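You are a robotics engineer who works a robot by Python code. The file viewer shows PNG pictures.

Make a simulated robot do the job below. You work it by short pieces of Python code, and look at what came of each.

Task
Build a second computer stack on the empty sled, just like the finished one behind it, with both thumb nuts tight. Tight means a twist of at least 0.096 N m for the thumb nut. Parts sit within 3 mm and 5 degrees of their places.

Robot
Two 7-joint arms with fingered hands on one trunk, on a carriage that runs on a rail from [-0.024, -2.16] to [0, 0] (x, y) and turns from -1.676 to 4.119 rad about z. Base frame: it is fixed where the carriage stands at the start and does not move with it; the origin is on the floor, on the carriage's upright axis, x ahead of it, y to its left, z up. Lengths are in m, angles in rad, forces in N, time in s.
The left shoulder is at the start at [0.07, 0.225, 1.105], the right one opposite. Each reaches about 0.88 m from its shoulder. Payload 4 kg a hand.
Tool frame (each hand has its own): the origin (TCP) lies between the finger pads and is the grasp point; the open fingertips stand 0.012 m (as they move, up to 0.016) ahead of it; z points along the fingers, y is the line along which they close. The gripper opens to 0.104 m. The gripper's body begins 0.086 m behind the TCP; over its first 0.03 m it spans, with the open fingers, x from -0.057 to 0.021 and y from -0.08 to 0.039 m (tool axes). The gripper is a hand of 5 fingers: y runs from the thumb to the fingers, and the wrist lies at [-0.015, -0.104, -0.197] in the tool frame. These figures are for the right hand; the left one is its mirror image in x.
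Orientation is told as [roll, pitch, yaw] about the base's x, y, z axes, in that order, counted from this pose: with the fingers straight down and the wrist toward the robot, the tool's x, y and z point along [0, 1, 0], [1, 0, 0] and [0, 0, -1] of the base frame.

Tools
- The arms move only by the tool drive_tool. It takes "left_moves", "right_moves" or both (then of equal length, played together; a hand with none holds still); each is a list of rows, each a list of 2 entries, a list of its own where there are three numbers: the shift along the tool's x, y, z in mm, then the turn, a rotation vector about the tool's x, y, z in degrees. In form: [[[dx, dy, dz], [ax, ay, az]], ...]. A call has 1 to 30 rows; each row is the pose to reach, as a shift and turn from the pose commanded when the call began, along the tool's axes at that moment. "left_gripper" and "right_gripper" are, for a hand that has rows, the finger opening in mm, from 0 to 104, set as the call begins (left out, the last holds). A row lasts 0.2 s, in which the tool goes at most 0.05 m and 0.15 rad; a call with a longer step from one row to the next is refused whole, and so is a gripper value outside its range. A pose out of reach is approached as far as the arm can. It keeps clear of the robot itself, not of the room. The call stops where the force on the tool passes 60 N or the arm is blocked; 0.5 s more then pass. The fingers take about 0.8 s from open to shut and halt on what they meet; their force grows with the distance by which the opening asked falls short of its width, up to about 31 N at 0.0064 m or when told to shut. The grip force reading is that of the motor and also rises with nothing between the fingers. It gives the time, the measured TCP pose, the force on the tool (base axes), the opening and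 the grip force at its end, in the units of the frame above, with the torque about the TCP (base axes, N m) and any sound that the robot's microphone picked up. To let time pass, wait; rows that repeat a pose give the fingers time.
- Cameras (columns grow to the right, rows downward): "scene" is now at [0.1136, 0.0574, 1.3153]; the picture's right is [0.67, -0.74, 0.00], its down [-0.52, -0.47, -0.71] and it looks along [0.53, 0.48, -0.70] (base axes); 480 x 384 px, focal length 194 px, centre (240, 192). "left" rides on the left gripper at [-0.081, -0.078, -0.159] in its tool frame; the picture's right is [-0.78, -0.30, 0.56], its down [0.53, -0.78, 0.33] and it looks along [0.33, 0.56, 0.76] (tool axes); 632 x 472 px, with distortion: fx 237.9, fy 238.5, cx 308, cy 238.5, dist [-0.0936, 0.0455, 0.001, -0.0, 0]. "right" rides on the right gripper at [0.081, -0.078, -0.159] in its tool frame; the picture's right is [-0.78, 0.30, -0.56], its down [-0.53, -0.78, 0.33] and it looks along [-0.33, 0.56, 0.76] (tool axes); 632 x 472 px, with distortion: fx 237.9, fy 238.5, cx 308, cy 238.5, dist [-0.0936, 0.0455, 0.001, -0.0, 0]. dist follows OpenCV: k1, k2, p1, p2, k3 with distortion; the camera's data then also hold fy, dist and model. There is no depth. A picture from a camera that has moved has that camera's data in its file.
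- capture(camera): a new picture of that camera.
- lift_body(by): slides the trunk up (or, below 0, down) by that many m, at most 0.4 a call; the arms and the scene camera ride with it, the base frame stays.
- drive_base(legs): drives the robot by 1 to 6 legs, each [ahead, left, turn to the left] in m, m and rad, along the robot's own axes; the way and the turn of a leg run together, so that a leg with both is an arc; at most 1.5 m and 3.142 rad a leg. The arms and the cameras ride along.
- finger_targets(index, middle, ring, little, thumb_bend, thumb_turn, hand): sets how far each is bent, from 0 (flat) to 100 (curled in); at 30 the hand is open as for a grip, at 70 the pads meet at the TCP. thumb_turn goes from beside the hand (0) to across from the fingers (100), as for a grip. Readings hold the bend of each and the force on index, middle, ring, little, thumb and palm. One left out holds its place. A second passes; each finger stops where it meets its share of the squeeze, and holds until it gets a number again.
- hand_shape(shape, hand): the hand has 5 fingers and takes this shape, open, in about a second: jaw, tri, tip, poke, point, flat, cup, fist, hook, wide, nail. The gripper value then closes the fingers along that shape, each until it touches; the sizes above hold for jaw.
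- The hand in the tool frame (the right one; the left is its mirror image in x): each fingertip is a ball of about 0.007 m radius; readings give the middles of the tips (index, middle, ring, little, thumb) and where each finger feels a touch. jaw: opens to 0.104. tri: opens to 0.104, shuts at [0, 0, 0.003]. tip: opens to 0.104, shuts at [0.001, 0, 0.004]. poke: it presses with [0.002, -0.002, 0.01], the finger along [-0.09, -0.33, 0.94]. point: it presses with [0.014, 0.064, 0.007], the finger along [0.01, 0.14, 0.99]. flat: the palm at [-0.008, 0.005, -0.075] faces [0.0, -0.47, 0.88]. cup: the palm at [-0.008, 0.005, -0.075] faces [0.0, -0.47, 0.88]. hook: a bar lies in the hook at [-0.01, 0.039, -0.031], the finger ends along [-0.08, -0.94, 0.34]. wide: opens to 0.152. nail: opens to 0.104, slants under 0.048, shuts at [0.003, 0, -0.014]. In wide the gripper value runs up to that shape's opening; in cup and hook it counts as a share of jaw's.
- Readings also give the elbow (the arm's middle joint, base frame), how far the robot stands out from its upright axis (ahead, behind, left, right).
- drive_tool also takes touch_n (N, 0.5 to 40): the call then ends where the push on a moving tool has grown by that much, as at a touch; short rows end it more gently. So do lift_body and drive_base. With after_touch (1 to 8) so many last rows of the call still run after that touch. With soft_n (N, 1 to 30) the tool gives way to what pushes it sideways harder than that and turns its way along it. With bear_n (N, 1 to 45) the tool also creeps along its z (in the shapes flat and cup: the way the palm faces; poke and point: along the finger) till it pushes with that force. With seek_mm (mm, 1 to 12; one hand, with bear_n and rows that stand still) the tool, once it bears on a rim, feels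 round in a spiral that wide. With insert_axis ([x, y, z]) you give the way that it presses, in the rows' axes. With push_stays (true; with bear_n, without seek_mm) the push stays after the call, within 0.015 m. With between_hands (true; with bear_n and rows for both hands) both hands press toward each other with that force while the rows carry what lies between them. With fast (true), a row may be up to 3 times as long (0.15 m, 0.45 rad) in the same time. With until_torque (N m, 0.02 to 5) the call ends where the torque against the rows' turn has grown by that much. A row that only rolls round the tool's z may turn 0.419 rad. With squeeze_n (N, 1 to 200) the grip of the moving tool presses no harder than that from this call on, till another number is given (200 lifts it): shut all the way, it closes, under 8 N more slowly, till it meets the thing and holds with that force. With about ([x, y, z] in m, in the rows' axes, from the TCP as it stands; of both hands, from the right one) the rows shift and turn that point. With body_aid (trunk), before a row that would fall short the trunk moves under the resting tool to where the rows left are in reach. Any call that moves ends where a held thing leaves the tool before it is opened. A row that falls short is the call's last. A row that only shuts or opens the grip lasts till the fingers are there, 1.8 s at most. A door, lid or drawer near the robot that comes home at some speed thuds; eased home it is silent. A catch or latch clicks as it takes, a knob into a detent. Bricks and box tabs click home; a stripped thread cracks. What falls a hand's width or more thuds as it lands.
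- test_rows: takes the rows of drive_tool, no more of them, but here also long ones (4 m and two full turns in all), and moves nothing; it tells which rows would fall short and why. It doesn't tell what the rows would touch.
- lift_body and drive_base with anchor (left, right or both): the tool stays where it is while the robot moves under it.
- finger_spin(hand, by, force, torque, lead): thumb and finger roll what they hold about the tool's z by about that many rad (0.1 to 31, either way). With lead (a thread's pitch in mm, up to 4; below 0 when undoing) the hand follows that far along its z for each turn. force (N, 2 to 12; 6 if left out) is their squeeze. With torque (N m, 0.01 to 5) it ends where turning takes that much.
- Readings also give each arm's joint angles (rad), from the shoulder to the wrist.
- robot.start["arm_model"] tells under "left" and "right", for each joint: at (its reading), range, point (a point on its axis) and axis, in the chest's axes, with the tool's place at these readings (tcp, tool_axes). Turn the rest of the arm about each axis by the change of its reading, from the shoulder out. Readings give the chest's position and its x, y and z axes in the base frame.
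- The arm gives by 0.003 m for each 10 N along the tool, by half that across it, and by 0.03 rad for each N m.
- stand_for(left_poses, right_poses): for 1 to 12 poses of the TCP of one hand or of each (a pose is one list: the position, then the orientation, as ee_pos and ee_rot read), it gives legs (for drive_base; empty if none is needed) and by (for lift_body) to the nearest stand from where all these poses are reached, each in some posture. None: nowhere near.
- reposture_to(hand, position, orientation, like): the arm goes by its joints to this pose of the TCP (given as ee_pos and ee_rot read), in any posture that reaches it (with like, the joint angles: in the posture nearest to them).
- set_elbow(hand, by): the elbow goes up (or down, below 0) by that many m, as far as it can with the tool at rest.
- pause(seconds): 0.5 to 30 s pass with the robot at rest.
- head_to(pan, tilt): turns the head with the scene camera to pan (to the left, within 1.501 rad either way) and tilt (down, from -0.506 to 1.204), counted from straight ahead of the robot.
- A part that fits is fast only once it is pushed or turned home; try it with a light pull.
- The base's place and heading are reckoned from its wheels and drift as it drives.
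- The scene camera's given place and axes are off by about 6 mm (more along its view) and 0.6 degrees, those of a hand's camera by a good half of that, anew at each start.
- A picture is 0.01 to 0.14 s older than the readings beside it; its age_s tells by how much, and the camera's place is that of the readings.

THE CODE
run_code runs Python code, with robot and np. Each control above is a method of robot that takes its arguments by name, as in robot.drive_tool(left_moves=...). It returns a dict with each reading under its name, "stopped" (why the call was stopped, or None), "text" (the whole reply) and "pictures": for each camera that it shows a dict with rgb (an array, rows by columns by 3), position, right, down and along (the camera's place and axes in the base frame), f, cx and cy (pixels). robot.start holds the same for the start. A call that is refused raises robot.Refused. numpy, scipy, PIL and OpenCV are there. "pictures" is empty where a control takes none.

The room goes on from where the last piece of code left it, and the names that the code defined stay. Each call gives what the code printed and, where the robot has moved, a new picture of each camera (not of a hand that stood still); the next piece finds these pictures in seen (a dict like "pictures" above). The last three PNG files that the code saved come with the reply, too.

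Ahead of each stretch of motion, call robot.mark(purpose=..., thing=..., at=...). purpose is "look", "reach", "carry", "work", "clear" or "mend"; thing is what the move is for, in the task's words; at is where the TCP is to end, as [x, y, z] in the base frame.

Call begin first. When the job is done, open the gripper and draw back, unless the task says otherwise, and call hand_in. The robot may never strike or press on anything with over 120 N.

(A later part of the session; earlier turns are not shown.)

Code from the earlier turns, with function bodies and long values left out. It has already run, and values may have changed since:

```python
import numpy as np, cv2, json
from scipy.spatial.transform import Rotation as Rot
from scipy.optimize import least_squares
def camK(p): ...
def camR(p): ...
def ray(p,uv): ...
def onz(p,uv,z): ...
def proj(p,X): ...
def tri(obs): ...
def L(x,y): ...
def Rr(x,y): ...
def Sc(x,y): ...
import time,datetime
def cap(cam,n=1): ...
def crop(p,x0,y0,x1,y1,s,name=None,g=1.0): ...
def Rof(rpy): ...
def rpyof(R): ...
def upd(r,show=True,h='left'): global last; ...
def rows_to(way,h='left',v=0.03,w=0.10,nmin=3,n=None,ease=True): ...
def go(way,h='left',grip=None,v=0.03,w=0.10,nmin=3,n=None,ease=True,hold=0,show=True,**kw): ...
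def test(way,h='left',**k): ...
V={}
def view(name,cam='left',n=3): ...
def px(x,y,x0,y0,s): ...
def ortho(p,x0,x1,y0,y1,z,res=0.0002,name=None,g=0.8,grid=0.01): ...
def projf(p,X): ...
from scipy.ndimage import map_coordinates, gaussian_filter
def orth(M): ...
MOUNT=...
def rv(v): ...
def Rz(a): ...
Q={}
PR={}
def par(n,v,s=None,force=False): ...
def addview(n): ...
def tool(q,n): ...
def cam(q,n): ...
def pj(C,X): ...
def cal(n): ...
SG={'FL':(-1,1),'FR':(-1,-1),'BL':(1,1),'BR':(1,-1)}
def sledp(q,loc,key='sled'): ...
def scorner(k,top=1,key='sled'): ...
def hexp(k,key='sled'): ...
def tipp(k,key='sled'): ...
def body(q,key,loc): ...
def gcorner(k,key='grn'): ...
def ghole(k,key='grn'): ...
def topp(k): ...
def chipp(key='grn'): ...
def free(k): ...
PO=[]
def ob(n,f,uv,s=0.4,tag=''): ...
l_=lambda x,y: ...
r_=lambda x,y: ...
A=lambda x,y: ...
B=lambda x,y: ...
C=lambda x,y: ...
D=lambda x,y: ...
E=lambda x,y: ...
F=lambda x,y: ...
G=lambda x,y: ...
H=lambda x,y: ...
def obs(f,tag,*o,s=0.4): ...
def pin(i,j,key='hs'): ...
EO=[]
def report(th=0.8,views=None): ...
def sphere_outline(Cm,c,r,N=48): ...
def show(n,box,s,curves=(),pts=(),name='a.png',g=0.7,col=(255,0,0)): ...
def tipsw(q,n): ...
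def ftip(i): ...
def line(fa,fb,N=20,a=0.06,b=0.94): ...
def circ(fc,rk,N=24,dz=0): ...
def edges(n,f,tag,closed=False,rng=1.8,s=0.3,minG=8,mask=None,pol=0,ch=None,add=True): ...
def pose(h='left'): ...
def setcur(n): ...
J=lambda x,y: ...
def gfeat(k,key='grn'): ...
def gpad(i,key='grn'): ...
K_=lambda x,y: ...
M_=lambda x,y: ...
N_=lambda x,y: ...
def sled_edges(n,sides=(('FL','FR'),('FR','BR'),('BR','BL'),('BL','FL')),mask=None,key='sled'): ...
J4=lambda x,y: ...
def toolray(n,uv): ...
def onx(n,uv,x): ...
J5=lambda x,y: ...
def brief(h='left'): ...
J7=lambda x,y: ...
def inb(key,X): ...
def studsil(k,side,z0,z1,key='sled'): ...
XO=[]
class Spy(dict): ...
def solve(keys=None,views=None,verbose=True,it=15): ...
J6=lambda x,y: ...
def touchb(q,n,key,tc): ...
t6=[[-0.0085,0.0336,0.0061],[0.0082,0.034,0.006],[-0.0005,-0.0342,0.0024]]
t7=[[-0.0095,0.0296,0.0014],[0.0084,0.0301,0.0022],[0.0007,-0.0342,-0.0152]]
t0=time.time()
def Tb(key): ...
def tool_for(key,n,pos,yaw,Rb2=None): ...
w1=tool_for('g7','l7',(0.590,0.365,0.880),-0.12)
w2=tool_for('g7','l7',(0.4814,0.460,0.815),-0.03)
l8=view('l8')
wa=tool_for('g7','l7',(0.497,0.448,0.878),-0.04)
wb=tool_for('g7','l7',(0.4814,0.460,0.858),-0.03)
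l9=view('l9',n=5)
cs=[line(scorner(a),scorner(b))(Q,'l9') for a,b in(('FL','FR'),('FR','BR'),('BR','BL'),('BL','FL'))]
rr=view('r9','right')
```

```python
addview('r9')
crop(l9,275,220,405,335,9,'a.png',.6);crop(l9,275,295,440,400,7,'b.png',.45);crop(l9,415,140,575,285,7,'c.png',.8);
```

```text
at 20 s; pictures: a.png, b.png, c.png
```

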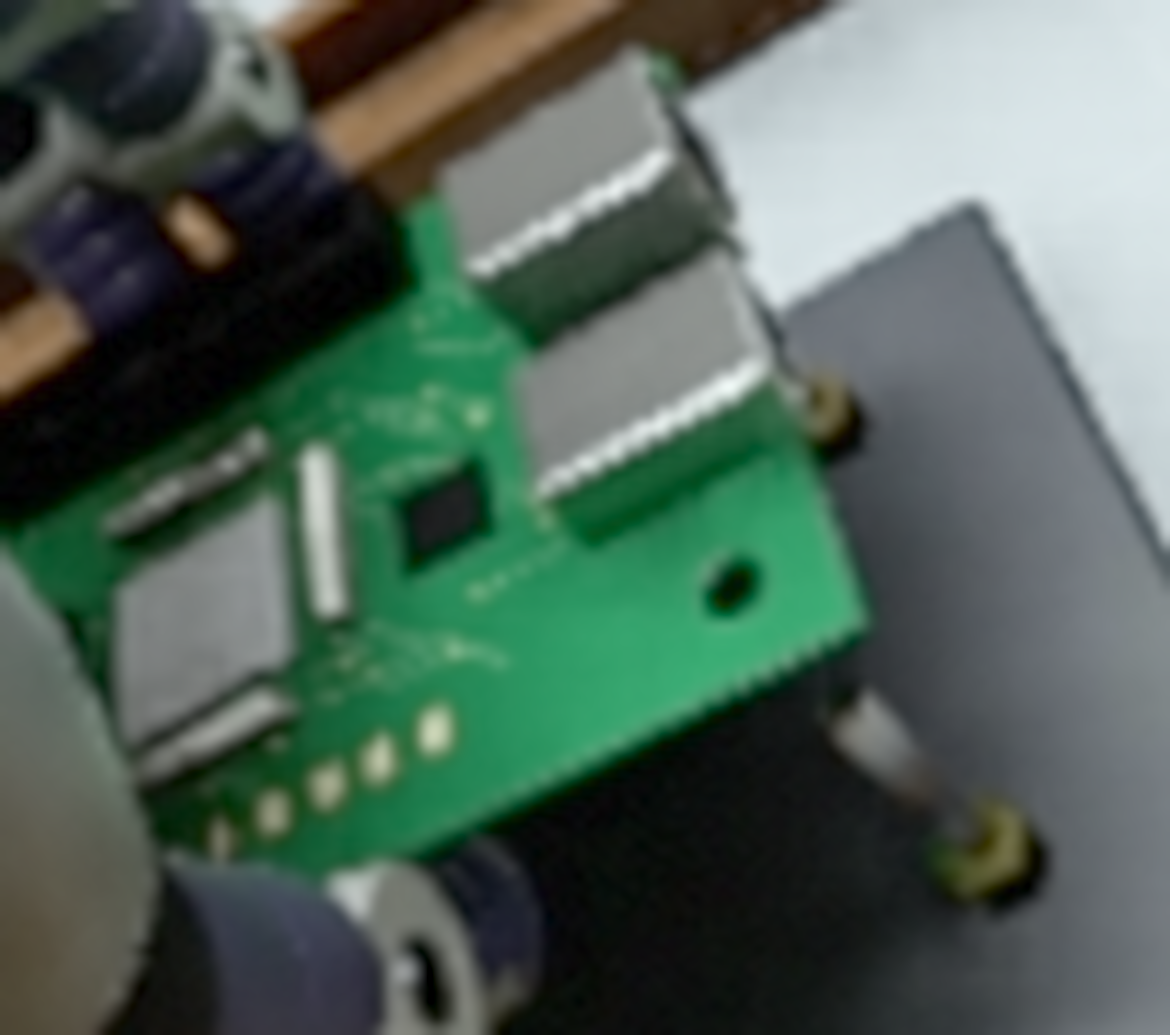

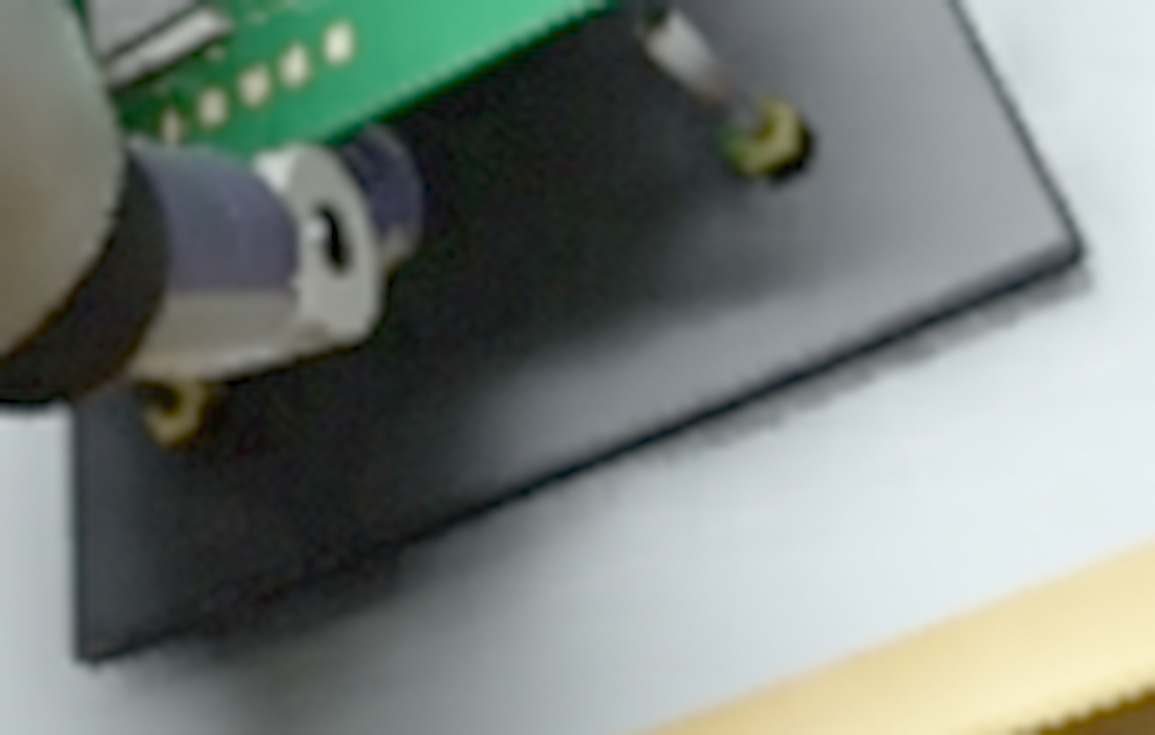

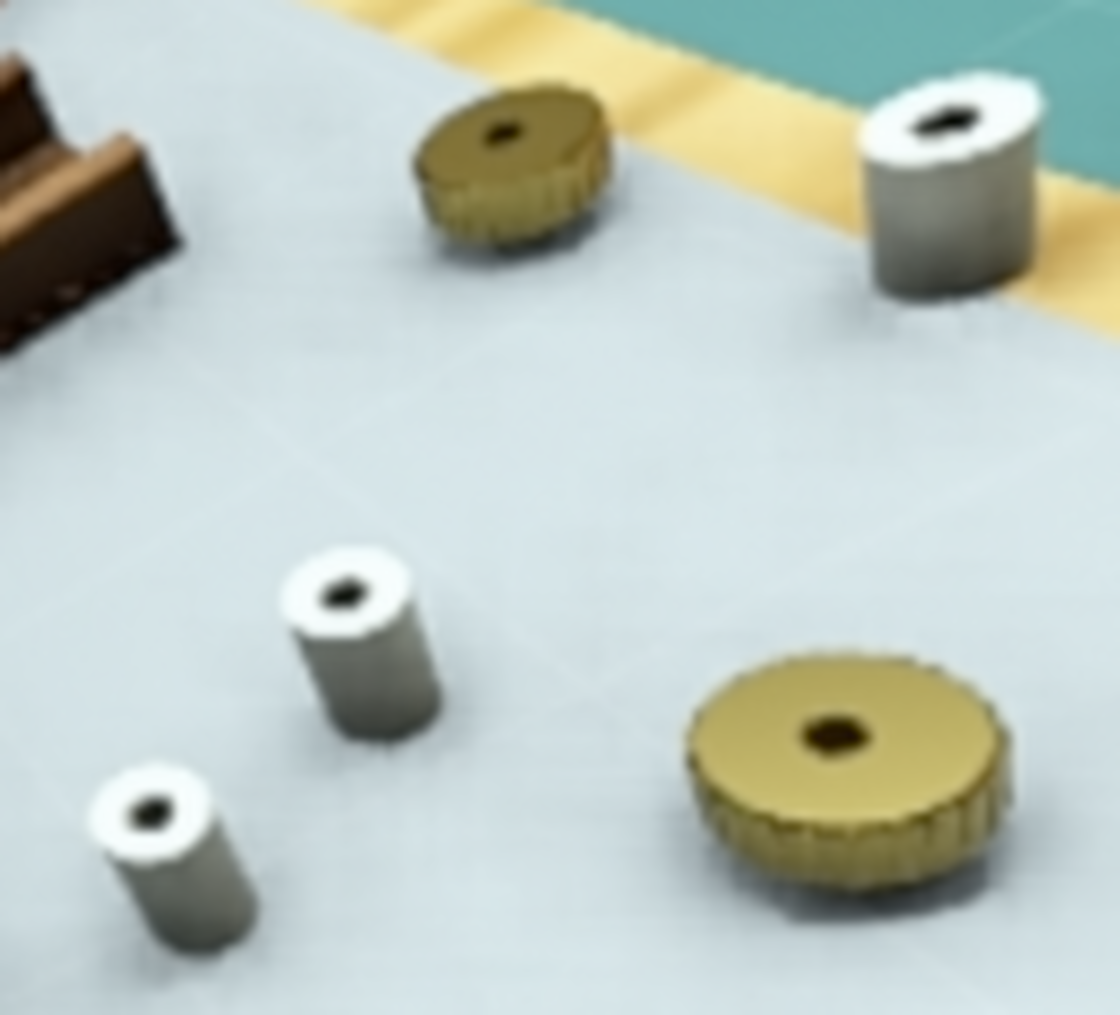

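```python
for n in V:
    if 'v_'+n in Q: PR['v_'+n]=(np.zeros(6),np.array([.001]*3+[.002]*3))
def addview(n):
    p=V[n];c=p['cam'];mp,mR=MOUNT[c]
    Rt1=camR(p)@mR.T; t1=p['position']-Rt1@mp
    t2=np.array(p['st'][c+'_ee_pos']);Rt2=Rof(p['st'][c+'_ee_rot'])
    p['t0']=(t1+t2)/2;p['R0']=orth(Rt1+Rt2)
    p['g']=gaussian_filter(p['f32'],(0.5,0.5,0))
    par('v_'+n,np.zeros(6),[.001]*3+[.002]*3,force=True)
a9=lambda x,y:('l9',px(x,y,275,220,9));b9=lambda x,y:('l9',px(x,y,275,295,7));c9=lambda x,y:('l9',px(x,y,415,140,7));q9=lambda x,y:('r9',px(x,y,0,0,7))
par('pA',[-0.016,-0.002,-0.049,-0.029,0.009],.01);par('pB',[0.004,0.02,-0.049,-0.029,0.012],.01)
def port(pk,k,key): return lambda q,n:body(q,key,[q[pk][int(k[0]=='B')],q[pk][2+int(k[1]=='L')],q[pk][4]])
par('g9',[0.4814,0.460,0.858,0,0,-0.03],[.03,.03,.03,1,1,1],force=True)
def ports(F_,key,a,b,s=.5):
    for pk,l in(('pA',a),('pB',b)):
        for k,xy in zip(('FL','FR','BR','BL'),l):
            if xy: obs(port(pk,k,key),pk+k,F_(*xy),s=s)
ports(a9,'g9',[(534,500),(770,372),(722,247),(512,367)],[(470,277),(680,150),(638,46),(437,180)])
ports(J5,'g5',[(728,600),(893,541),(848,424),(696,486)],[(663,426),(820,357),(775,250),(635,317)])
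ports(J6,'g6',[(673,545),(822,461),(772,367),(641,450)],[(598,390),(738,305),(694,221),(568,299)])
ports(J,'grn',[(686,545),(829,463),(780,363),(647,448)],[(599,393),(736,303),(691,214),(565,294)])
ports(A,'grn',[(802,422),(978,302),(912,232),(745,346)],[(703,276),(868,166),(800,90),(643,205)])
ports(E,'grn',[(727,634),(920,527),(842,388),(665,497)],[(607,422),(797,311),(724,182),(552,290)])
ports(J4,'g4',[(689,535),(845,485),(808,366),(636,428)],[(600,375),(757,318),(716,184),(551,255)],s=.7)
ports(q9,'g9',[(250,318),(415,425),(487,405),(305,298)],[(372,262),(520,372),(582,355),(432,245)],s=.8)
obs(gfeat('g_sm','g9'),'sm',a9(443,517),q9(240,270),s=.3);obs(chipp('g9'),'chip',a9(202,622),s=.4);obs(ghole('FR','g9'),'hFR',a9(733,585),q9(290,423),s=.3)
obs(gcorner('FR','g9'),'gFR',a9(868,625),q9(313,487),s=.5);obs(gcorner('BR','g9'),'gBR',q9(672,402),a9(668,52),s=.8)
for i,xy in enumerate([(435,729),(380,759),(327,787),(273,814)]): obs(gpad(i,'g9'),'pad',a9(*xy),s=.3)
obs(gpad(0,'g9'),'pad',q9(55,256),s=.3)
obs(hexp('FR'),'xFR',a9(978,849),q9(395,652),s=.5);obs(hexp('FL'),'xFL',b9(173,407),s=.5);obs(hexp('BR'),'xBR',q9(634,563),s=.5)
obs(topp('sp1'),'sp1',c9(151,812),q9(776,794),s=.3);obs(topp('sp2'),'sp2',c9(345,594),q9(955,861),s=.3);obs(topp('sp3'),'sp3',c9(946,122),s=.3)
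obs(topp('nut1'),'nut1',c9(836,734),s=.3);obs(topp('nut2'),'nut2',c9(503,133),s=.3)
obs(scorner('FR',0),'sFR',q9(455,828),s=.8);obs(scorner('BR',0),'sBR',q9(835,648),s=.8)
solve(['g9','v_l9','v_r9','pA','pB'])
sled_edges('l9',(('FL','FR'),('FR','BR')));sled_edges('l9',(('BR','BL'),),mask=lambda uv:uv[:,0]>365);sled_edges('l9',(('BL','FL'),),mask=lambda uv:uv[:,1]>357)
sled_edges('r9',(('FL','FR'),('FR','BR')));sled_edges('r9',(('BR','BL'),),mask=lambda uv:uv[:,0]>95)
def gtop(a,b,key,u0,u1,N=12): return line(gcorner(a,key),gcorner(b,key),N,u0,u1)
for n,key,u in(('l9','g9',.42),('l5','g5',.45),('l6','g6',.35),('l3','grn',.4)):
    print(n,edges(n,gtop('FR','FL',key,.03,u),'gF'),edges(n,gtop('FR','BR',key,.03,.2,6),'gR'))
print(edges('r9',gtop('FR','FL','g9',.03,.4),'gF'),edges('r9',gtop('BR','BL','g9',.03,.25),'gB'))
solve(verbose=['m_left','m_right','zt','sled','sdim','g9','v_l9','v_r9','pA','pB','pat','studh','nuth','sph']);report(.8,['l9','r9'])
for k in SG: print(k,((ghole(k,'g9')(Q,'l9')-tipp(k)(Q,'l9'))*1000).round(2))
```

```text
g9 [479.8 458.4 858.2   7.3  25.  -32.5] +- [0.4 0.3 0.4 5.6 7.1 4.2]
v_l9 [ 1.5 -0.2  0.4 -0.9  0.4 -0.6] +- [0.2 0.1 0.3 1.5 1.8 1.2]
v_r9 [-0.2  0.5 -0.4 -1.1 -0.3  0.5] +- [0.7 0.6 0.8 1.5 1.8 1.5]
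pA [-17.   -3.3 -49.7 -30.3   7.3] +- [0.1 0.2 0.1 0.1 0.2]
pB [  3.5  17.8 -49.6 -30.2  12.2] +- [0.2 0.2 0.1 0.1 0.2]
rms 0.98 182
l9 FL FR 0 (5, (np.float64(-0.22), np.float64(0.07)))
l9 FR BR 0 (20, (np.float64(0.07), np.float64(0.1)))
l9 BR BL 1 (3, (np.float64(0.0), np.float64(0.08)))
l9 BL FL 1 (6, (np.float64(-0.9), np.float64(0.1)))
r9 FL FR 0 (9, (np.float64(0.2), np.float64(0.11)))
r9 FR BR 0 (20, (np.float64(0.28), np.float64(0.16)))
r9 BR BL 1 (5, (np.float64(-0.38), np.float64(0.07)))
l9 (12, (np.float64(-0.74), np.float64(0.35))) (6, (np.float64(0.45), np.float64(0.17)))
l5 (12, (np.float64(-0.33), np.float64(0.31))) (6, (np.float64(-0.5), np.float64(0.2)))
l6 (12, (np.float64(-0.26), np.float64(0.2))) (6, (np.float64(0.07), np.float64(0.39)))
l3 (12, (np.float64(-0.5), np.float64(0.21))) (6, (np.float64(0.23), np.float64(0.43)))
(9, (np.float64(-0.41), np.float64(0.16))) (12, (np.float64(-0.52), np.float64(0.07)))
m_left [-0.9 -1.   5.1  0.5 -2.2 -6.6] +- [0.7 0.5 0.6 2.1 1.7 2.3]
m_right [ 2.4 -5.4 -2.9  2.2 -3.4  1.2] +- [1.6 1.6 1.5 2.6 2.8 3.1]
zt [802.9] +- [0.6]
sled [481.4 459.9 -28.7] +- [0.5 0.8 2.8]
sdim [48.  63.9  3.5] +- [0.1 0.2 0.3]
pat [25.9 39.9] +- [0.1 0.1]
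studh [31.4 37.4] +- [0.3 0.4]
sph [16.3] +- [0.2]
nuth [9.6] +- [0.4]
v_l9 [ 1.  -0.2  0.7  1.   1.8  0.2] +- [0.5 0.4 0.4 1.4 1.7 1.2]
v_r9 [-0.5  0.1  0.1 -0.1 -1.2  0.4] +- [0.8 0.8 0.9 1.7 1.8 1.7]
pA [-17.   -3.4 -49.7 -30.4   7.6] +- [0.2 0.2 0.2 0.2 0.2]
pB [  3.5  17.7 -49.7 -30.2  12.6] +- [0.2 0.2 0.2 0.2 0.3]
g9 [479.1 458.2 858.6  17.1  29.2 -29.9] +- [0.6 0.8 0.6 5.5 4.2 4.5]
rms 0.86 1520
l9 pAFL [ 0.96 -0.19]
l9 pABR [0.88 0.15]
l9 pBBL [ 0.88 -0.81]
r9 pAFL [-0.77 -1.02]
r9 pAFR [-1.04  0.57]
r9 pABR [-0.22  1.02]
r9 pABL [4.23 0.27]
r9 pBFL [-1.18 -0.09]
r9 pBFR [-0.85  0.5 ]
r9 pBBR [0.85 0.6 ]
r9 pBBL [2.34 0.8 ]
r9 hFR [0.12 0.93]
r9 gFR [-1.16 -0.35]
r9 gBR [-0.51 -0.65]
l9 gBR [-0.82  0.13]
l9 xFL [ 1.12 -0.16]
FL [[-2.16 -1.65 15.86]]
FR [[-2.28 -1.64 20.5 ]]
BL [[-2.19 -1.71 20.35]]
BR [[-2.31 -1.69 12.98]]
at 20 s; pictures: none, as the robot has not moved
```

```python
PO[:]=[o for o in PO if not(o[0]=='r9' and o[4] in('pABL','pBBL'))]
sled_edges('l9',(('FL','FR'),('FR','BR')));sled_edges('l9',(('BR','BL'),),mask=lambda uv:uv[:,0]>365);sled_edges('l9',(('BL','FL'),),mask=lambda uv:uv[:,1]>357)
print(edges('l9',line(scorner('FL',1),scorner('FR',1),20,.55,.95),'sFtop'))
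solve(verbose=['g9','v_l9','v_r9','sled']);report(.7,['l9','r9'])
for k in SG: print(k,((ghole(k,'g9')(Q,'l9')-tipp(k)(Q,'l9'))*1000).round(2))
RING=(('FL','FR'),('FR','BR'),('BR','BL'),('BL','FL'))
def over(n,key):
    cs=[line(scorner(a,t),scorner(b,t))(Q,n) for a,b in RING for t in(0,1)]
    cs+=[studsil(k,s,0,.025)(Q,n) for k in SG for s in(-1,1)]+[circ(hexp(k),0.0042,12)(Q,n) for k in SG]
    cs+=[line(gcorner(a,key),gcorner(b,key))(Q,n) for a,b in RING]+[circ(ghole(k,key),'rh',10)(Q,n) for k in SG]
    return cs
Q['rs'][0]=0.0015
show('l9',(275,220,440,400),6.5,over('l9','g9'),[tipp(k)(Q,'l9') for k in SG],'a.png',.55)
show('r9',(0,20,130,125),9,over('r9','g9'),[tipp(k)(Q,'l9') for k in SG],'b.png',.55);
```

```text
l9 FL FR 0 (6, (np.float64(-0.05), np.float64(0.1)))
l9 FR BR 0 (20, (np.float64(-0.04), np.float64(0.08)))
l9 BR BL 1 (3, (np.float64(0.1), np.float64(0.08)))
l9 BL FL 1 (6, (np.float64(-0.25), np.float64(0.1)))
(10, (np.float64(-1.27), np.float64(0.2)))
sled [481.6 459.9 -29.1] +- [0.5 0.8 2.8]
v_l9 [ 0.8 -0.1  0.9  1.3  0.9  0.2] +- [0.5 0.4 0.4 1.4 1.7 1.2]
v_r9 [-0.7  0.1  0.2 -0.5 -2.   0.5] +- [0.8 0.8 0.9 1.7 1.8 1.7]
g9 [479.1 458.3 858.6  18.7  24.7 -30.8] +- [0.6 0.8 0.6 5.5 4.1 4.6]
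rms 0.85 1527
l9 pAFL [ 1.07 -0.16]
l9 pABR [0.89 0.2 ]
l9 pABL [0.47 0.69]
l9 pBBL [ 0.99 -0.81]
r9 pAFL [-0.63 -0.87]
r9 pAFR [-0.96  0.7 ]
r9 pABR [-0.14  1.13]
r9 pBFL [-1.06  0.06]
r9 pBFR [-0.79  0.63]
r9 pBBR [0.92 0.71]
r9 hFR [0.17 0.98]
r9 gFR [-1.1  -0.27]
r9 gBR [-0.5  -0.61]
l9 gBR [-0.79  0.09]
l9 xFR [ 0.37 -0.82]
l9 xFL [ 1.27 -0.57]
r9 sBR [0.5  0.55]
FL [[-2.36 -1.55 15.73]]
FR [[-2.51 -1.53 20.08]]
BL [[-2.38 -1.62 20.3 ]]
BR [[-2.53 -1.6  12.95]]
at 20 s; pictures: a.png, b.png
```

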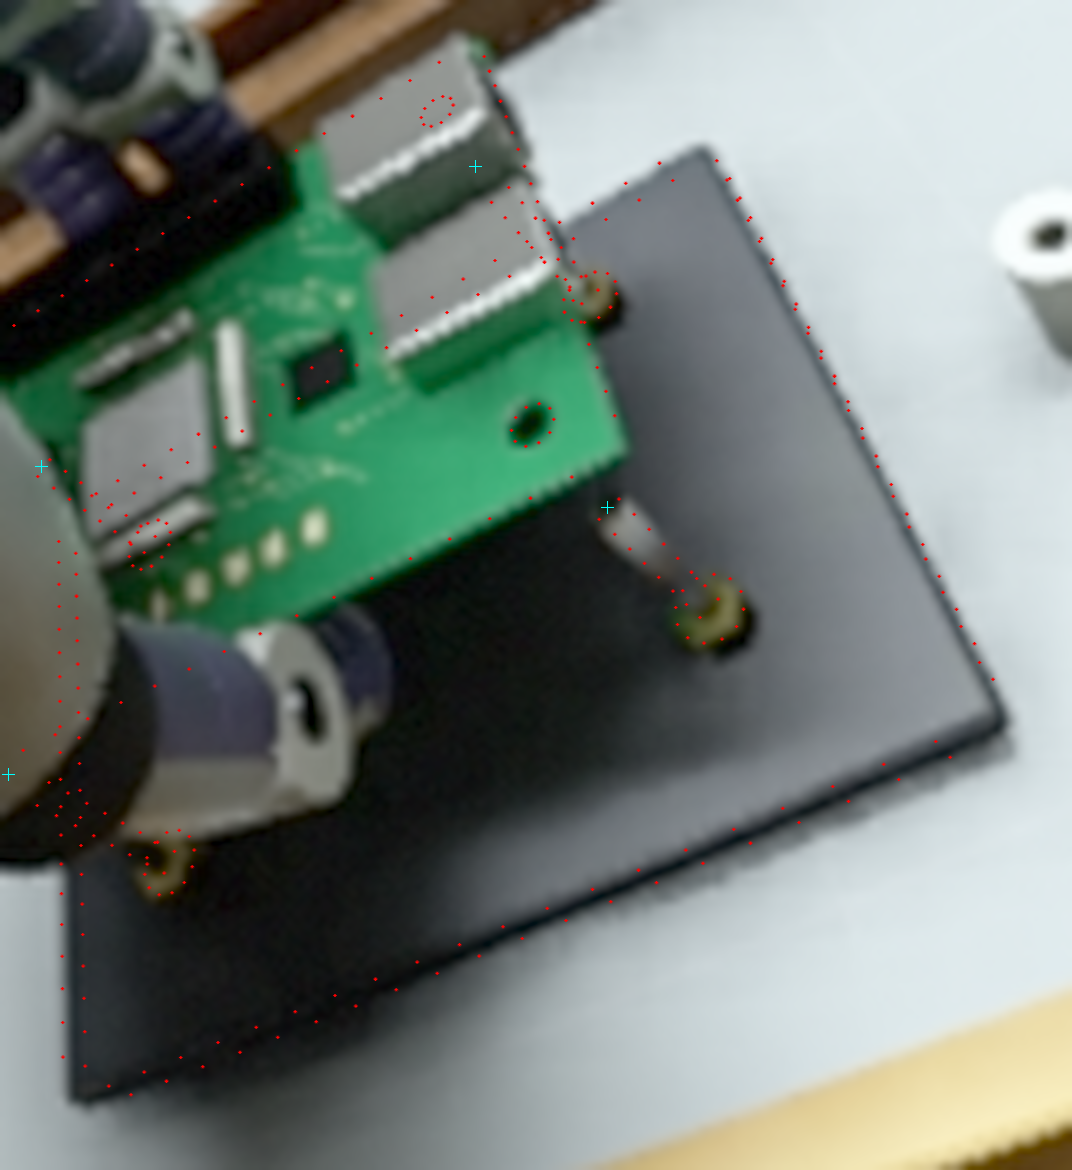

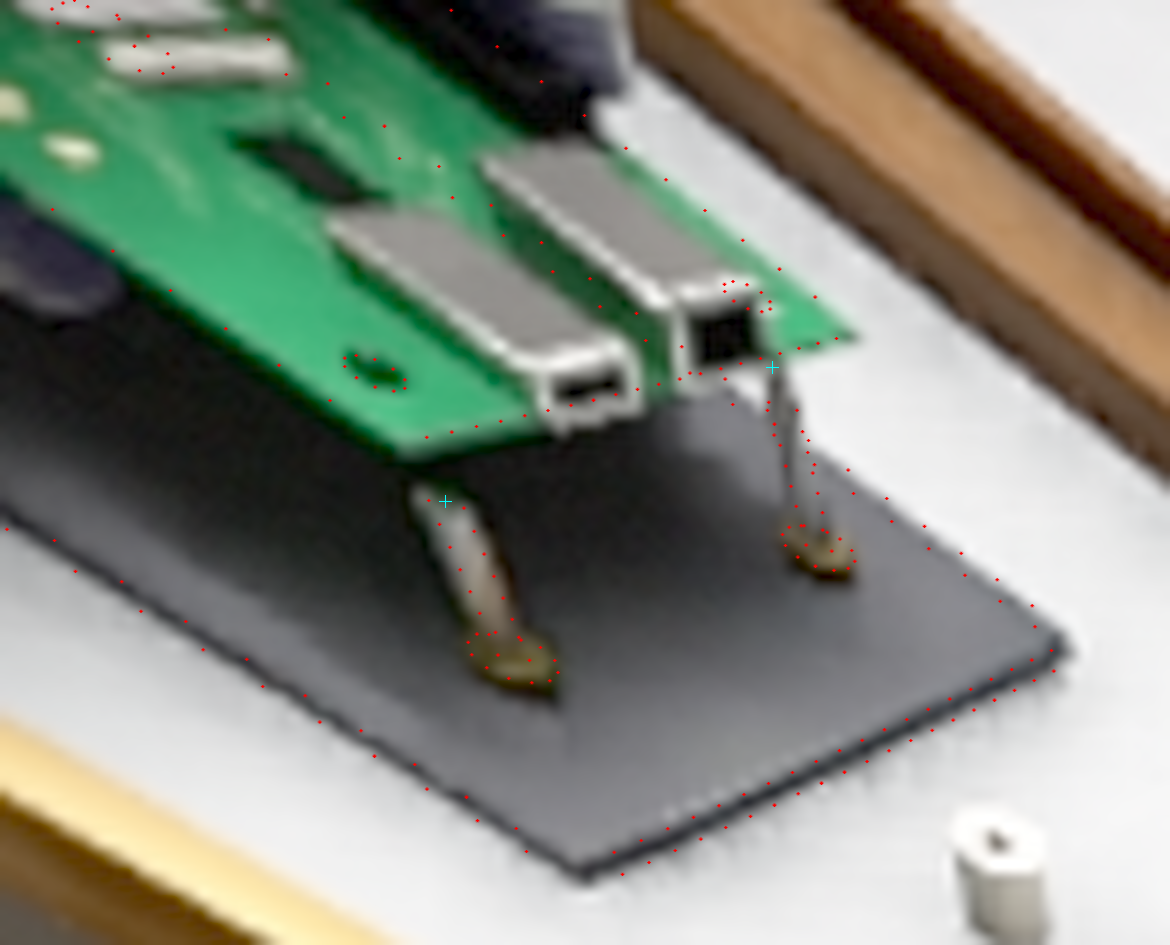

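```python
par('eb',0.0,0.3)
def edges(n,f,tag,closed=False,rng=1.8,s=0.3,minG=8,mask=None,inside=None,pol=0,ch=None,add=True,sel=None):
    """pol=+1: brighter away from the 3D point `inside`; -1: darker away from it"""
    Cm=cam(Q,n);uv=pj(Cm,f(Q,n))
    tg=(np.roll(uv,-1,0)-np.roll(uv,1,0)) if closed else np.gradient(uv,axis=0)
    tg/=np.linalg.norm(tg,axis=1)[:,None];nr=np.stack([-tg[:,1],tg[:,0]],1)
    c=uv.mean(0) if inside is None else pj(Cm,inside)[0]
    if closed or inside is not None: nr*=np.sign(((uv-c)*nr).sum(1))[:,None]
    ts=np.arange(-rng-.5,rng+.51,.1)
    if 'sp' not in V[n]:
        from scipy.ndimage import spline_filter
        V[n]['sp']=[spline_filter(V[n]['g'][...,k].astype(float),3) for k in range(3)]
    prof=0
    for o in(-.5,0,.5):
        pp=uv[:,None]+nr[:,None]*ts[None,:,None]+o*tg[:,None]
        prof=prof+np.stack([map_coordinates(V[n]['sp'][k],[pp[...,1],pp[...,0]],order=3,mode='nearest',prefilter=False) for k in range(3)],-1)/3
    d=prof[:,10:]-prof[:,:-10];tt=ts[5:-5];lum=d@np.array([.3,.59,.11])
    if ch is not None: g=d@np.array(ch,float); g=g*pol if pol else abs(g)
    else: g=np.linalg.norm(d,axis=2)/1.732 if not pol else lum*pol
    j=g.argmax(1);ok=(j>0)&(j<len(tt)-1)&(g.max(1)>minG)&(uv[:,0]>3)&(uv[:,0]<628)&(uv[:,1]>3)&(uv[:,1]<468)
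    if mask is not None: ok&=mask(uv)
    if sel is not None: ok&=sel
    idx=np.where(ok)[0];e=uv[idx]+nr[idx]*tt[j[idx]][:,None]
    sg=np.where(lum[idx,j[idx]]>=0,1.,-1.)
    if add:
        EO[:]=[o for o in EO if not(o[0]==n and o[6]==tag)]
        if len(idx): EO.append((n,f,idx,e,nr[idx]*sg[:,None],s,tag))
    return (len(idx),round(float(tt[j[idx]].mean()),2),round(float(tt[j[idx]].std()),2)) if len(idx) else None
import inspect
def solve(keys=None,views=None,verbose=True,it=15):
    keys=list(Q) if keys is None else list(keys)
    blocks=[]
    for o in PO:
        if views is None or o[0] in views: blocks.append(lambda q,Cs,o=o:(pj(Cs(q,o[0]),o[1](q,o[0]))[0]-o[2])/o[3])
    for o in EO:
        if views is None or o[0] in views: blocks.append(lambda q,Cs,o=o:(((pj(Cs(q,o[0]),o[1](q,o[0])[o[2]])-o[3])*o[4]).sum(1)+q['eb'][0])/o[5])
    for n,f,t in XO:
        if views is None or n in views: blocks.append(lambda q,Cs,f=f:np.atleast_1d(f(q)))
    use=[];bl=[]
    for b in blocks:
        sp=Spy(Q);sp.used=set();b(sp,cam)
        if sp.used&set(keys): use.append(sp.used);bl.append(b)
    def mk():
        c={}
        def Cs(q,n):
            if n not in c:c[n]=cam(q,n)
            return c[n]
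        return Cs
    sl={};i=0
    for k in keys: sl[k]=slice(i,i+len(Q[k]));i+=len(Q[k])
    N=i;pm=np.concatenate([PR[k][0] for k in keys]);ps=np.concatenate([PR[k][1] for k in keys])
    dep={k:[j for j,u in enumerate(use) if k in u] for k in keys}
    for _ in range(it):
        Cs=mk();r0=[b(Q,Cs) for b in bl];off=np.r_[0,np.cumsum([len(r) for r in r0])];r=np.concatenate(r0)
        Jm=np.zeros((len(r),N))
        for k in keys:
            for a in range(len(Q[k])):
                q=dict(Q);q[k]=Q[k].copy();q[k][a]+=1e-6;Cs=mk()
                for j in dep[k]: Jm[off[j]:off[j+1],sl[k].start+a]=(bl[j](q,Cs)-r0[j])/1e-6
        w=1/(1+r*r/6);x=np.concatenate([Q[k] for k in keys])
        if _<2: w=np.sqrt(w)
        Hh=Jm.T@(Jm*w[:,None])+np.diag(1/ps**2);dx=-np.linalg.solve(Hh,Jm.T@(w*r)+(x-pm)/ps**2)
        for k in keys: Q[k]=Q[k]+dx[sl[k]]
        if abs(dx).max()<3e-5 and _>2:break
    sd=np.sqrt(np.diag(np.linalg.inv(Hh)))
    for k in keys:
        if verbose is True or (verbose and k in verbose): print(k,(Q[k]*1000).round(1),'+-',(sd[sl[k]]*1000).round(1))
    if verbose: print('rms',np.sqrt(np.mean(r**2)).round(2),len(r))
def ereport(views):
    for n,f,idx,e,nr,s,t in EO:
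        if n in views:
            r=((pj(cam(Q,n),f(Q,n)[idx])-e)*nr).sum(1)+Q['eb'][0];print(n,t,len(idx),r.mean().round(2),r.std().round(2),end=' | ')
    print()
def sled_edges(n,sides=RING,mask=None,key='sled',rng=2.2,pr=False):
    Cm=cam(Q,n);c=sledp(Q,[0,0,0],key)[0]
    for a,b in sides:
        mid=(scorner(a,1,key)(Q,n)+scorner(b,1,key)(Q,n))[0]/2;nrm=mid-c;nrm[2]=0
        top=0 if nrm@(Cm[0]-mid)>0 else 1
        e=edges(n,line(scorner(a,top,key),scorner(b,top,key)),'s'+a+b,minG=14,mask=mask,s=.35,inside=c,pol=1,rng=rng)
        if pr: print(n,a,b,top,e)
def botp(k): return lambda q,n:np.array([[q[k][0],q[k][1],q['zt'][0]]])
def arc(fc,rk,near=True,half=65,N=9,dz=0):
    def f(q,n):
        c=fc(q,n)[0];d=cam(q,n)[0]-c;a=np.arctan2(d[1],d[0])+(0 if near else np.pi)+np.radians(np.linspace(-half,half,N))
        return c+np.stack([np.cos(a),np.sin(a),0*a],1)*(q[rk][0] if isinstance(rk,str) else rk)+[0,0,dz]
    return f
def spacer_edges(n,k,bottom=True,rng=1.8):
    a=edges(n,circ(topp(k),'spr'),k+'o',True,pol=-1,minG=6,rng=rng);b=edges(n,circ(topp(k),'spri',12),k+'i',True,pol=1,rng=min(rng,1.5))
    c=edges(n,arc(botp(k),'spr'),k+'b',inside=botp(k)(Q,n),pol=1,rng=rng,s=.4) if bottom else None
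    return a,b,c
EO[:]=[]
def alledges():
    sled_edges('l0');sled_edges('l1',mask=lambda uv:(uv[:,0]>348)|(uv[:,1]<296)|(uv[:,1]>370))
    for n in('l2','l3','l5'): sled_edges(n,RING[1:])
    for n in('l6','l7'): sled_edges(n,RING[1:3])
    sled_edges('l9',RING[:2]);sled_edges('l9',RING[2:3],mask=lambda uv:uv[:,0]>365);sled_edges('l9',RING[3:],mask=lambda uv:uv[:,1]>357)
    sled_edges('r9',RING[:2]);sled_edges('r9',RING[2:3],mask=lambda uv:uv[:,0]>95);sled_edges('r0',RING[:3])
    for n,ks in dict(l1='1234',l2='23',l3='23',l5='23',l6='23',l7='123',l9='1234').items():
        for k in ks: spacer_edges(n,'sp'+k,bottom=n in('l1','l9') or k=='2')
    for n,key in(('l1','grn'),('l2','grn'),('l3','grn'),('l5','g5'),('l6','g6'),('l9','g9')):
        c=Q[key][:3]
        edges(n,circ(ghole('FR',key),'rh',12),'hFR',True,pol=1,rng=1.3)
        if n!='l9': edges(n,gtop('BR','BL',key,.02,.2,8),'gB',inside=c,pol=1)
        if n!='l1': edges(n,gtop('FR','FL',key,.03,.36),'gF',inside=c,pol=-1,ch=[-.3,1,-.3],s=.4,minG=5)
    edges('l1',line(gcorner('FL'),gcorner('BL')),'gL',ch=[-.5,1,-.5],minG=4)
    edges('l9',gtop('FR','BR','g9',.03,.2,6),'gR',inside=Q['g9'][:3],pol=-1,ch=[-.5,1,-.3],minG=5)
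    edges('r9',gtop('FR','FL','g9',.03,.4),'gF',inside=Q['g9'][:3],pol=-1);edges('r9',gtop('BR','BL','g9',.03,.25),'gB',inside=Q['g9'][:3],pol=1)
for i in range(2):
    alledges();solve(verbose=['m_left','m_right','eb','zt','sled','sdim','hexh','g9','v_l9','v_r9','pat','studh','sph','spr','spri','gdim','rh'] if i else False)
report(.7,['l9','r9']);ereport(['l9','r9','l1'])
for k in SG: print(k,((ghole(k,'g9')(Q,'l9')-tipp(k)(Q,'l9'))*1000).round(2))
show('l9',(275,220,440,400),6.5,over('l9','g9'),[tipp(k)(Q,'l9') for k in SG],'a.png',.55);
```

```text
m_left [ -0.3  -0.7   4.3   0.6   2.  -10.2] +- [0.7 0.4 0.6 1.9 1.5 2.1]
m_right [ 2.7 -5.3 -6.5  0.8  0.9 -5.3] +- [1.6 1.5 1.4 2.4 2.6 2.7]
zt [801.8] +- [0.6]
sled [481.3 459.4 -26.3] +- [0.5 0.8 2.6]
sdim [47.8 63.5  4.6] +- [0.1 0.2 0.2]
pat [25.8 39.8] +- [0.1 0.1]
hexh [5.7] +- [0.2]
studh [31.2 37.4] +- [0.3 0.4]
gdim [34.  48.1] +- [0.1 0.1]
rh [2.3] +- [0.]
sph [18.5] +- [0.1]
spr [6.] +- [0.]
spri [2.3] +- [0.]
v_l9 [ 1.  -0.5  0.8  2.2  0.9  1.5] +- [0.4 0.4 0.4 1.2 1.7 0.9]
v_r9 [-0.5 -0.   1.  -0.7  0.2  0.3] +- [0.8 0.8 0.8 1.7 1.7 1.7]
g9 [479.4 458.  858.3   5.2  29.3 -32.5] +- [0.5 0.8 0.6 5.5 4.2 4.4]
eb [2.8] +- [23.5]
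rms 0.89 2001
l9 pAFL [ 0.82 -0.03]
l9 pABL [0.29 0.81]
l9 pBFR [-0.59  0.49]
l9 pBBL [ 0.89 -0.66]
r9 pAFL [-0.74 -1.12]
r9 pAFR [-1.24  0.34]
r9 pABR [-0.36  0.84]
r9 pBFL [-1.11 -0.09]
r9 pBFR [-1.01  0.36]
r9 pBBR [0.74 0.5 ]
r9 gFR [-1.21 -0.53]
r9 gBR [-0.52 -0.59]
l9 xFL [ 1.52 -0.04]
r9 sFR [0.08 0.8 ]
l1 sFLFR 20 -0.21 0.22 | l1 sFRBR 20 -0.51 0.08 | l1 sBRBL 20 -0.08 0.15 | l1 sBLFL 2 -0.03 0.04 | l9 sFLFR 6 0.75 0.09 | l9 sFRBR 20 -0.3 0.09 | l9 sBRBL 3 -0.44 0.05 | l9 sBLFL 6 -0.0 0.09 | r9 sFLFR 9 0.06 0.11 | r9 sFRBR 20 0.1 0.17 | r9 sBRBL 5 -0.08 0.07 | l1 sp1o 24 0.3 0.17 | l1 sp1i 12 0.3 0.15 | l1 sp1b 9 -0.03 0.19 | l1 sp2o 24 0.32 0.18 | l1 sp2i 12 0.34 0.33 | l1 sp2b 9 -0.19 0.19 | l1 sp3o 24 0.3 0.3 | l1 sp3i 12 0.29 0.34 | l1 sp3b 9 -0.3 0.23 | l1 sp4o 24 -0.03 0.17 | l1 sp4i 12 0.17 0.07 | l1 sp4b 9 -0.39 0.29 | l9 sp1o 24 0.0 0.22 | l9 sp1i 12 0.35 0.3 | l9 sp1b 9 -0.34 0.38 | l9 sp2o 24 0.14 0.19 | l9 sp2i 12 0.43 0.36 | l9 sp2b 9 -0.36 0.42 | l9 sp3o 24 0.23 0.32 | l9 sp3i 12 0.36 0.16 | l9 sp3b 7 -0.48 0.4 | l9 sp4o 24 -0.03 0.31 | l9 sp4i 12 0.16 0.2 | l9 sp4b 9 -0.44 0.26 | l1 hFR 12 0.16 0.33 | l1 gB 8 0.02 0.11 | l9 hFR 12 0.08 0.19 | l9 gF 12 0.22 0.09 | l1 gL 20 0.21 0.27 | l9 gR 6 0.02 0.05 | r9 gF 9 0.16 0.19 | r9 gB 12 0.08 0.06 | 
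FL [[-1.66 -1.32 15.03]]
FR [[-2.16 -1.3  20.88]]
BL [[-1.69 -1.63 19.78]]
BR [[-2.19 -1.62 13.1 ]]
at 20 s; pictures: a.png
```

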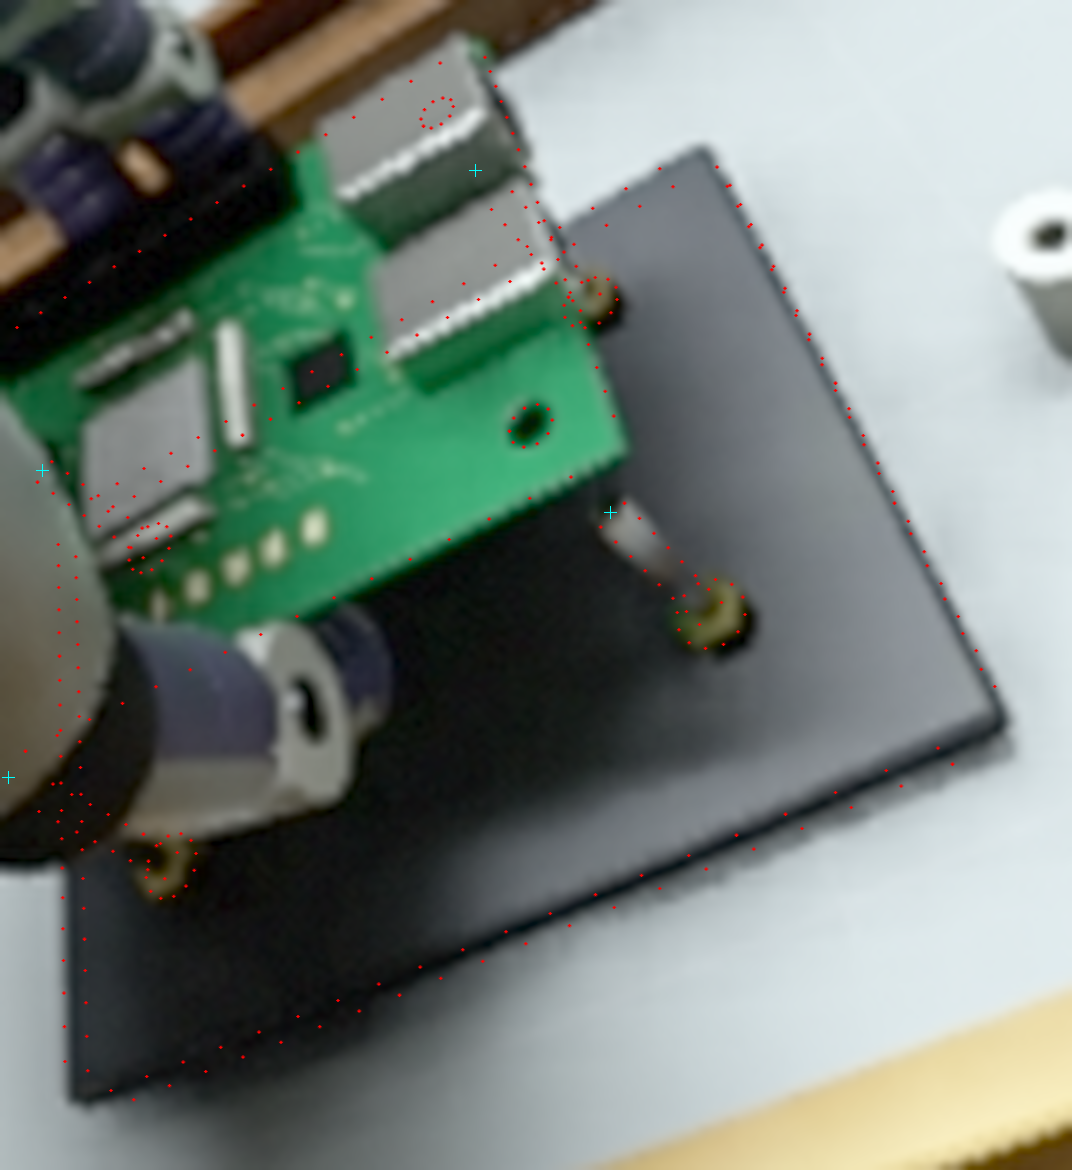

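```python
setcur('l9')
s=Q['sled']
go([tool_for('g9','l9',(s[0]+0.0001,s[1],0.8490),s[2]-0.002)],n=4);brief()
l10=view('l10',n=4);addview('l10');r10=view('r10','right',n=4);addview('r10')
def track(n0,n1,uv,guess=None,h=5):
    a=V[n0]['f32'].mean(2).astype(np.float32);b=V[n1]['f32'].mean(2).astype(np.float32)
    g=np.array(uv if guess is None else guess,float)
    def patch(im,c): 
        yy,xx=np.mgrid[-h:h+1,-h:h+1];p=map_coordinates(im[max(0,int(c[1])-15):int(c[1])+16,max(0,int(c[0])-15):int(c[0])+16],[yy+c[1]-max(0,int(c[1])-15),xx+c[0]-max(0,int(c[0])-15)],order=3,mode='nearest');p=p-p.mean();return p/(np.linalg.norm(p)+1e-9)
    T=patch(a,np.array(uv,float))
    best=max(((float((patch(b,g+[dx,dy])*T).sum()),dx,dy) for dx in range(-2,3) for dy in range(-2,3)))
    o=least_squares(lambda d:(patch(b,g+d)-T).ravel(),[best[1]+.01,best[2]+.01],diff_step=None)
    return g+o.x,1-o.cost
for o in PO:
    if o[0]=='l9' and o[4] in('sm','chip','hFR','pad','pAFL','pBFL'):
        u,c=track('l9','l10',o[2]);print(o[4],(u-o[2]).round(2),round(c,2))
def carry_pose(key0,n0,n1):
    t0,R0_=tool(Q,n0);t1,R1=tool(Q,n1);b,Rb=Tb(key0);D=R1@R0_.T
    b2=t1+D@(b-t0);R2=D@Rb;yaw=np.arctan2(R2[1,0],R2[0,0]);w=Rot.from_matrix(Rz(-yaw)@R2).as_rotvec()
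    return np.r_[b2,w[0],w[1],yaw+w[2]]
par('g10',carry_pose('g9','l9','l10'),[.03,.03,.03,1,1,1],force=True)
show('l10',(275,210,440,390),6.5,over('l10','g10'),[tipp(k)(Q,'l9') for k in SG],'a.png',.55)
show('r10',(0,20,130,125),9,over('r10','g10'),[tipp(k)(Q,'l9') for k in SG],'b.png',.55);
```

```text
t 20.7 stopped None
   ee_pos [0.4854, 0.4599, 0.8446];   ee_rot [-0.03, -0.382, -0.018];   contact_force [0.4, -0.6, 0.5];   torque [0.03, 0.03, 0.01];   finger_gap 0.0529;   grip_force 5.0;   finger forces [2.8, 2.5, 0.0, 0.0, 5.2, 0.0];   elbow [0.0165, 0.4678, 0.8744];
   extra {'left_touch': [[-0.0096, 0.0299, -0.0001], [0.009, 0.0291, 0.0018], None, None, [0.0, -0.0351, -0.0168]], "left joints allow a turn about the tool's z of": [3.316, -4.712]}
   tips [[-0.0086, 0.0339, 0.0044], [0.0089, 0.0333, 0.0034]] [0.0005, -0.0344, 0.0026] touch [[-0.0096, 0.0299, -0.0001], [0.009, 0.0291, 0.0018], None, None, [0.0, -0.0351, -0.0168]]
pAFL [-0.   -0.03] 1.0
pBFL [-0.01 -0.02] 1.0
sm [-0.   -0.02] 1.0
chip [0.18 0.01] 0.99
hFR [0.03 0.03] 1.0
pad [ 0.   -0.01] 1.0
pad [ 0.01 -0.04] 1.0
pad [-0.   -0.02] 1.0
pad [-0.01  0.01] 1.0
at 21 s; pictures: scene, left, a.png, b.png
```

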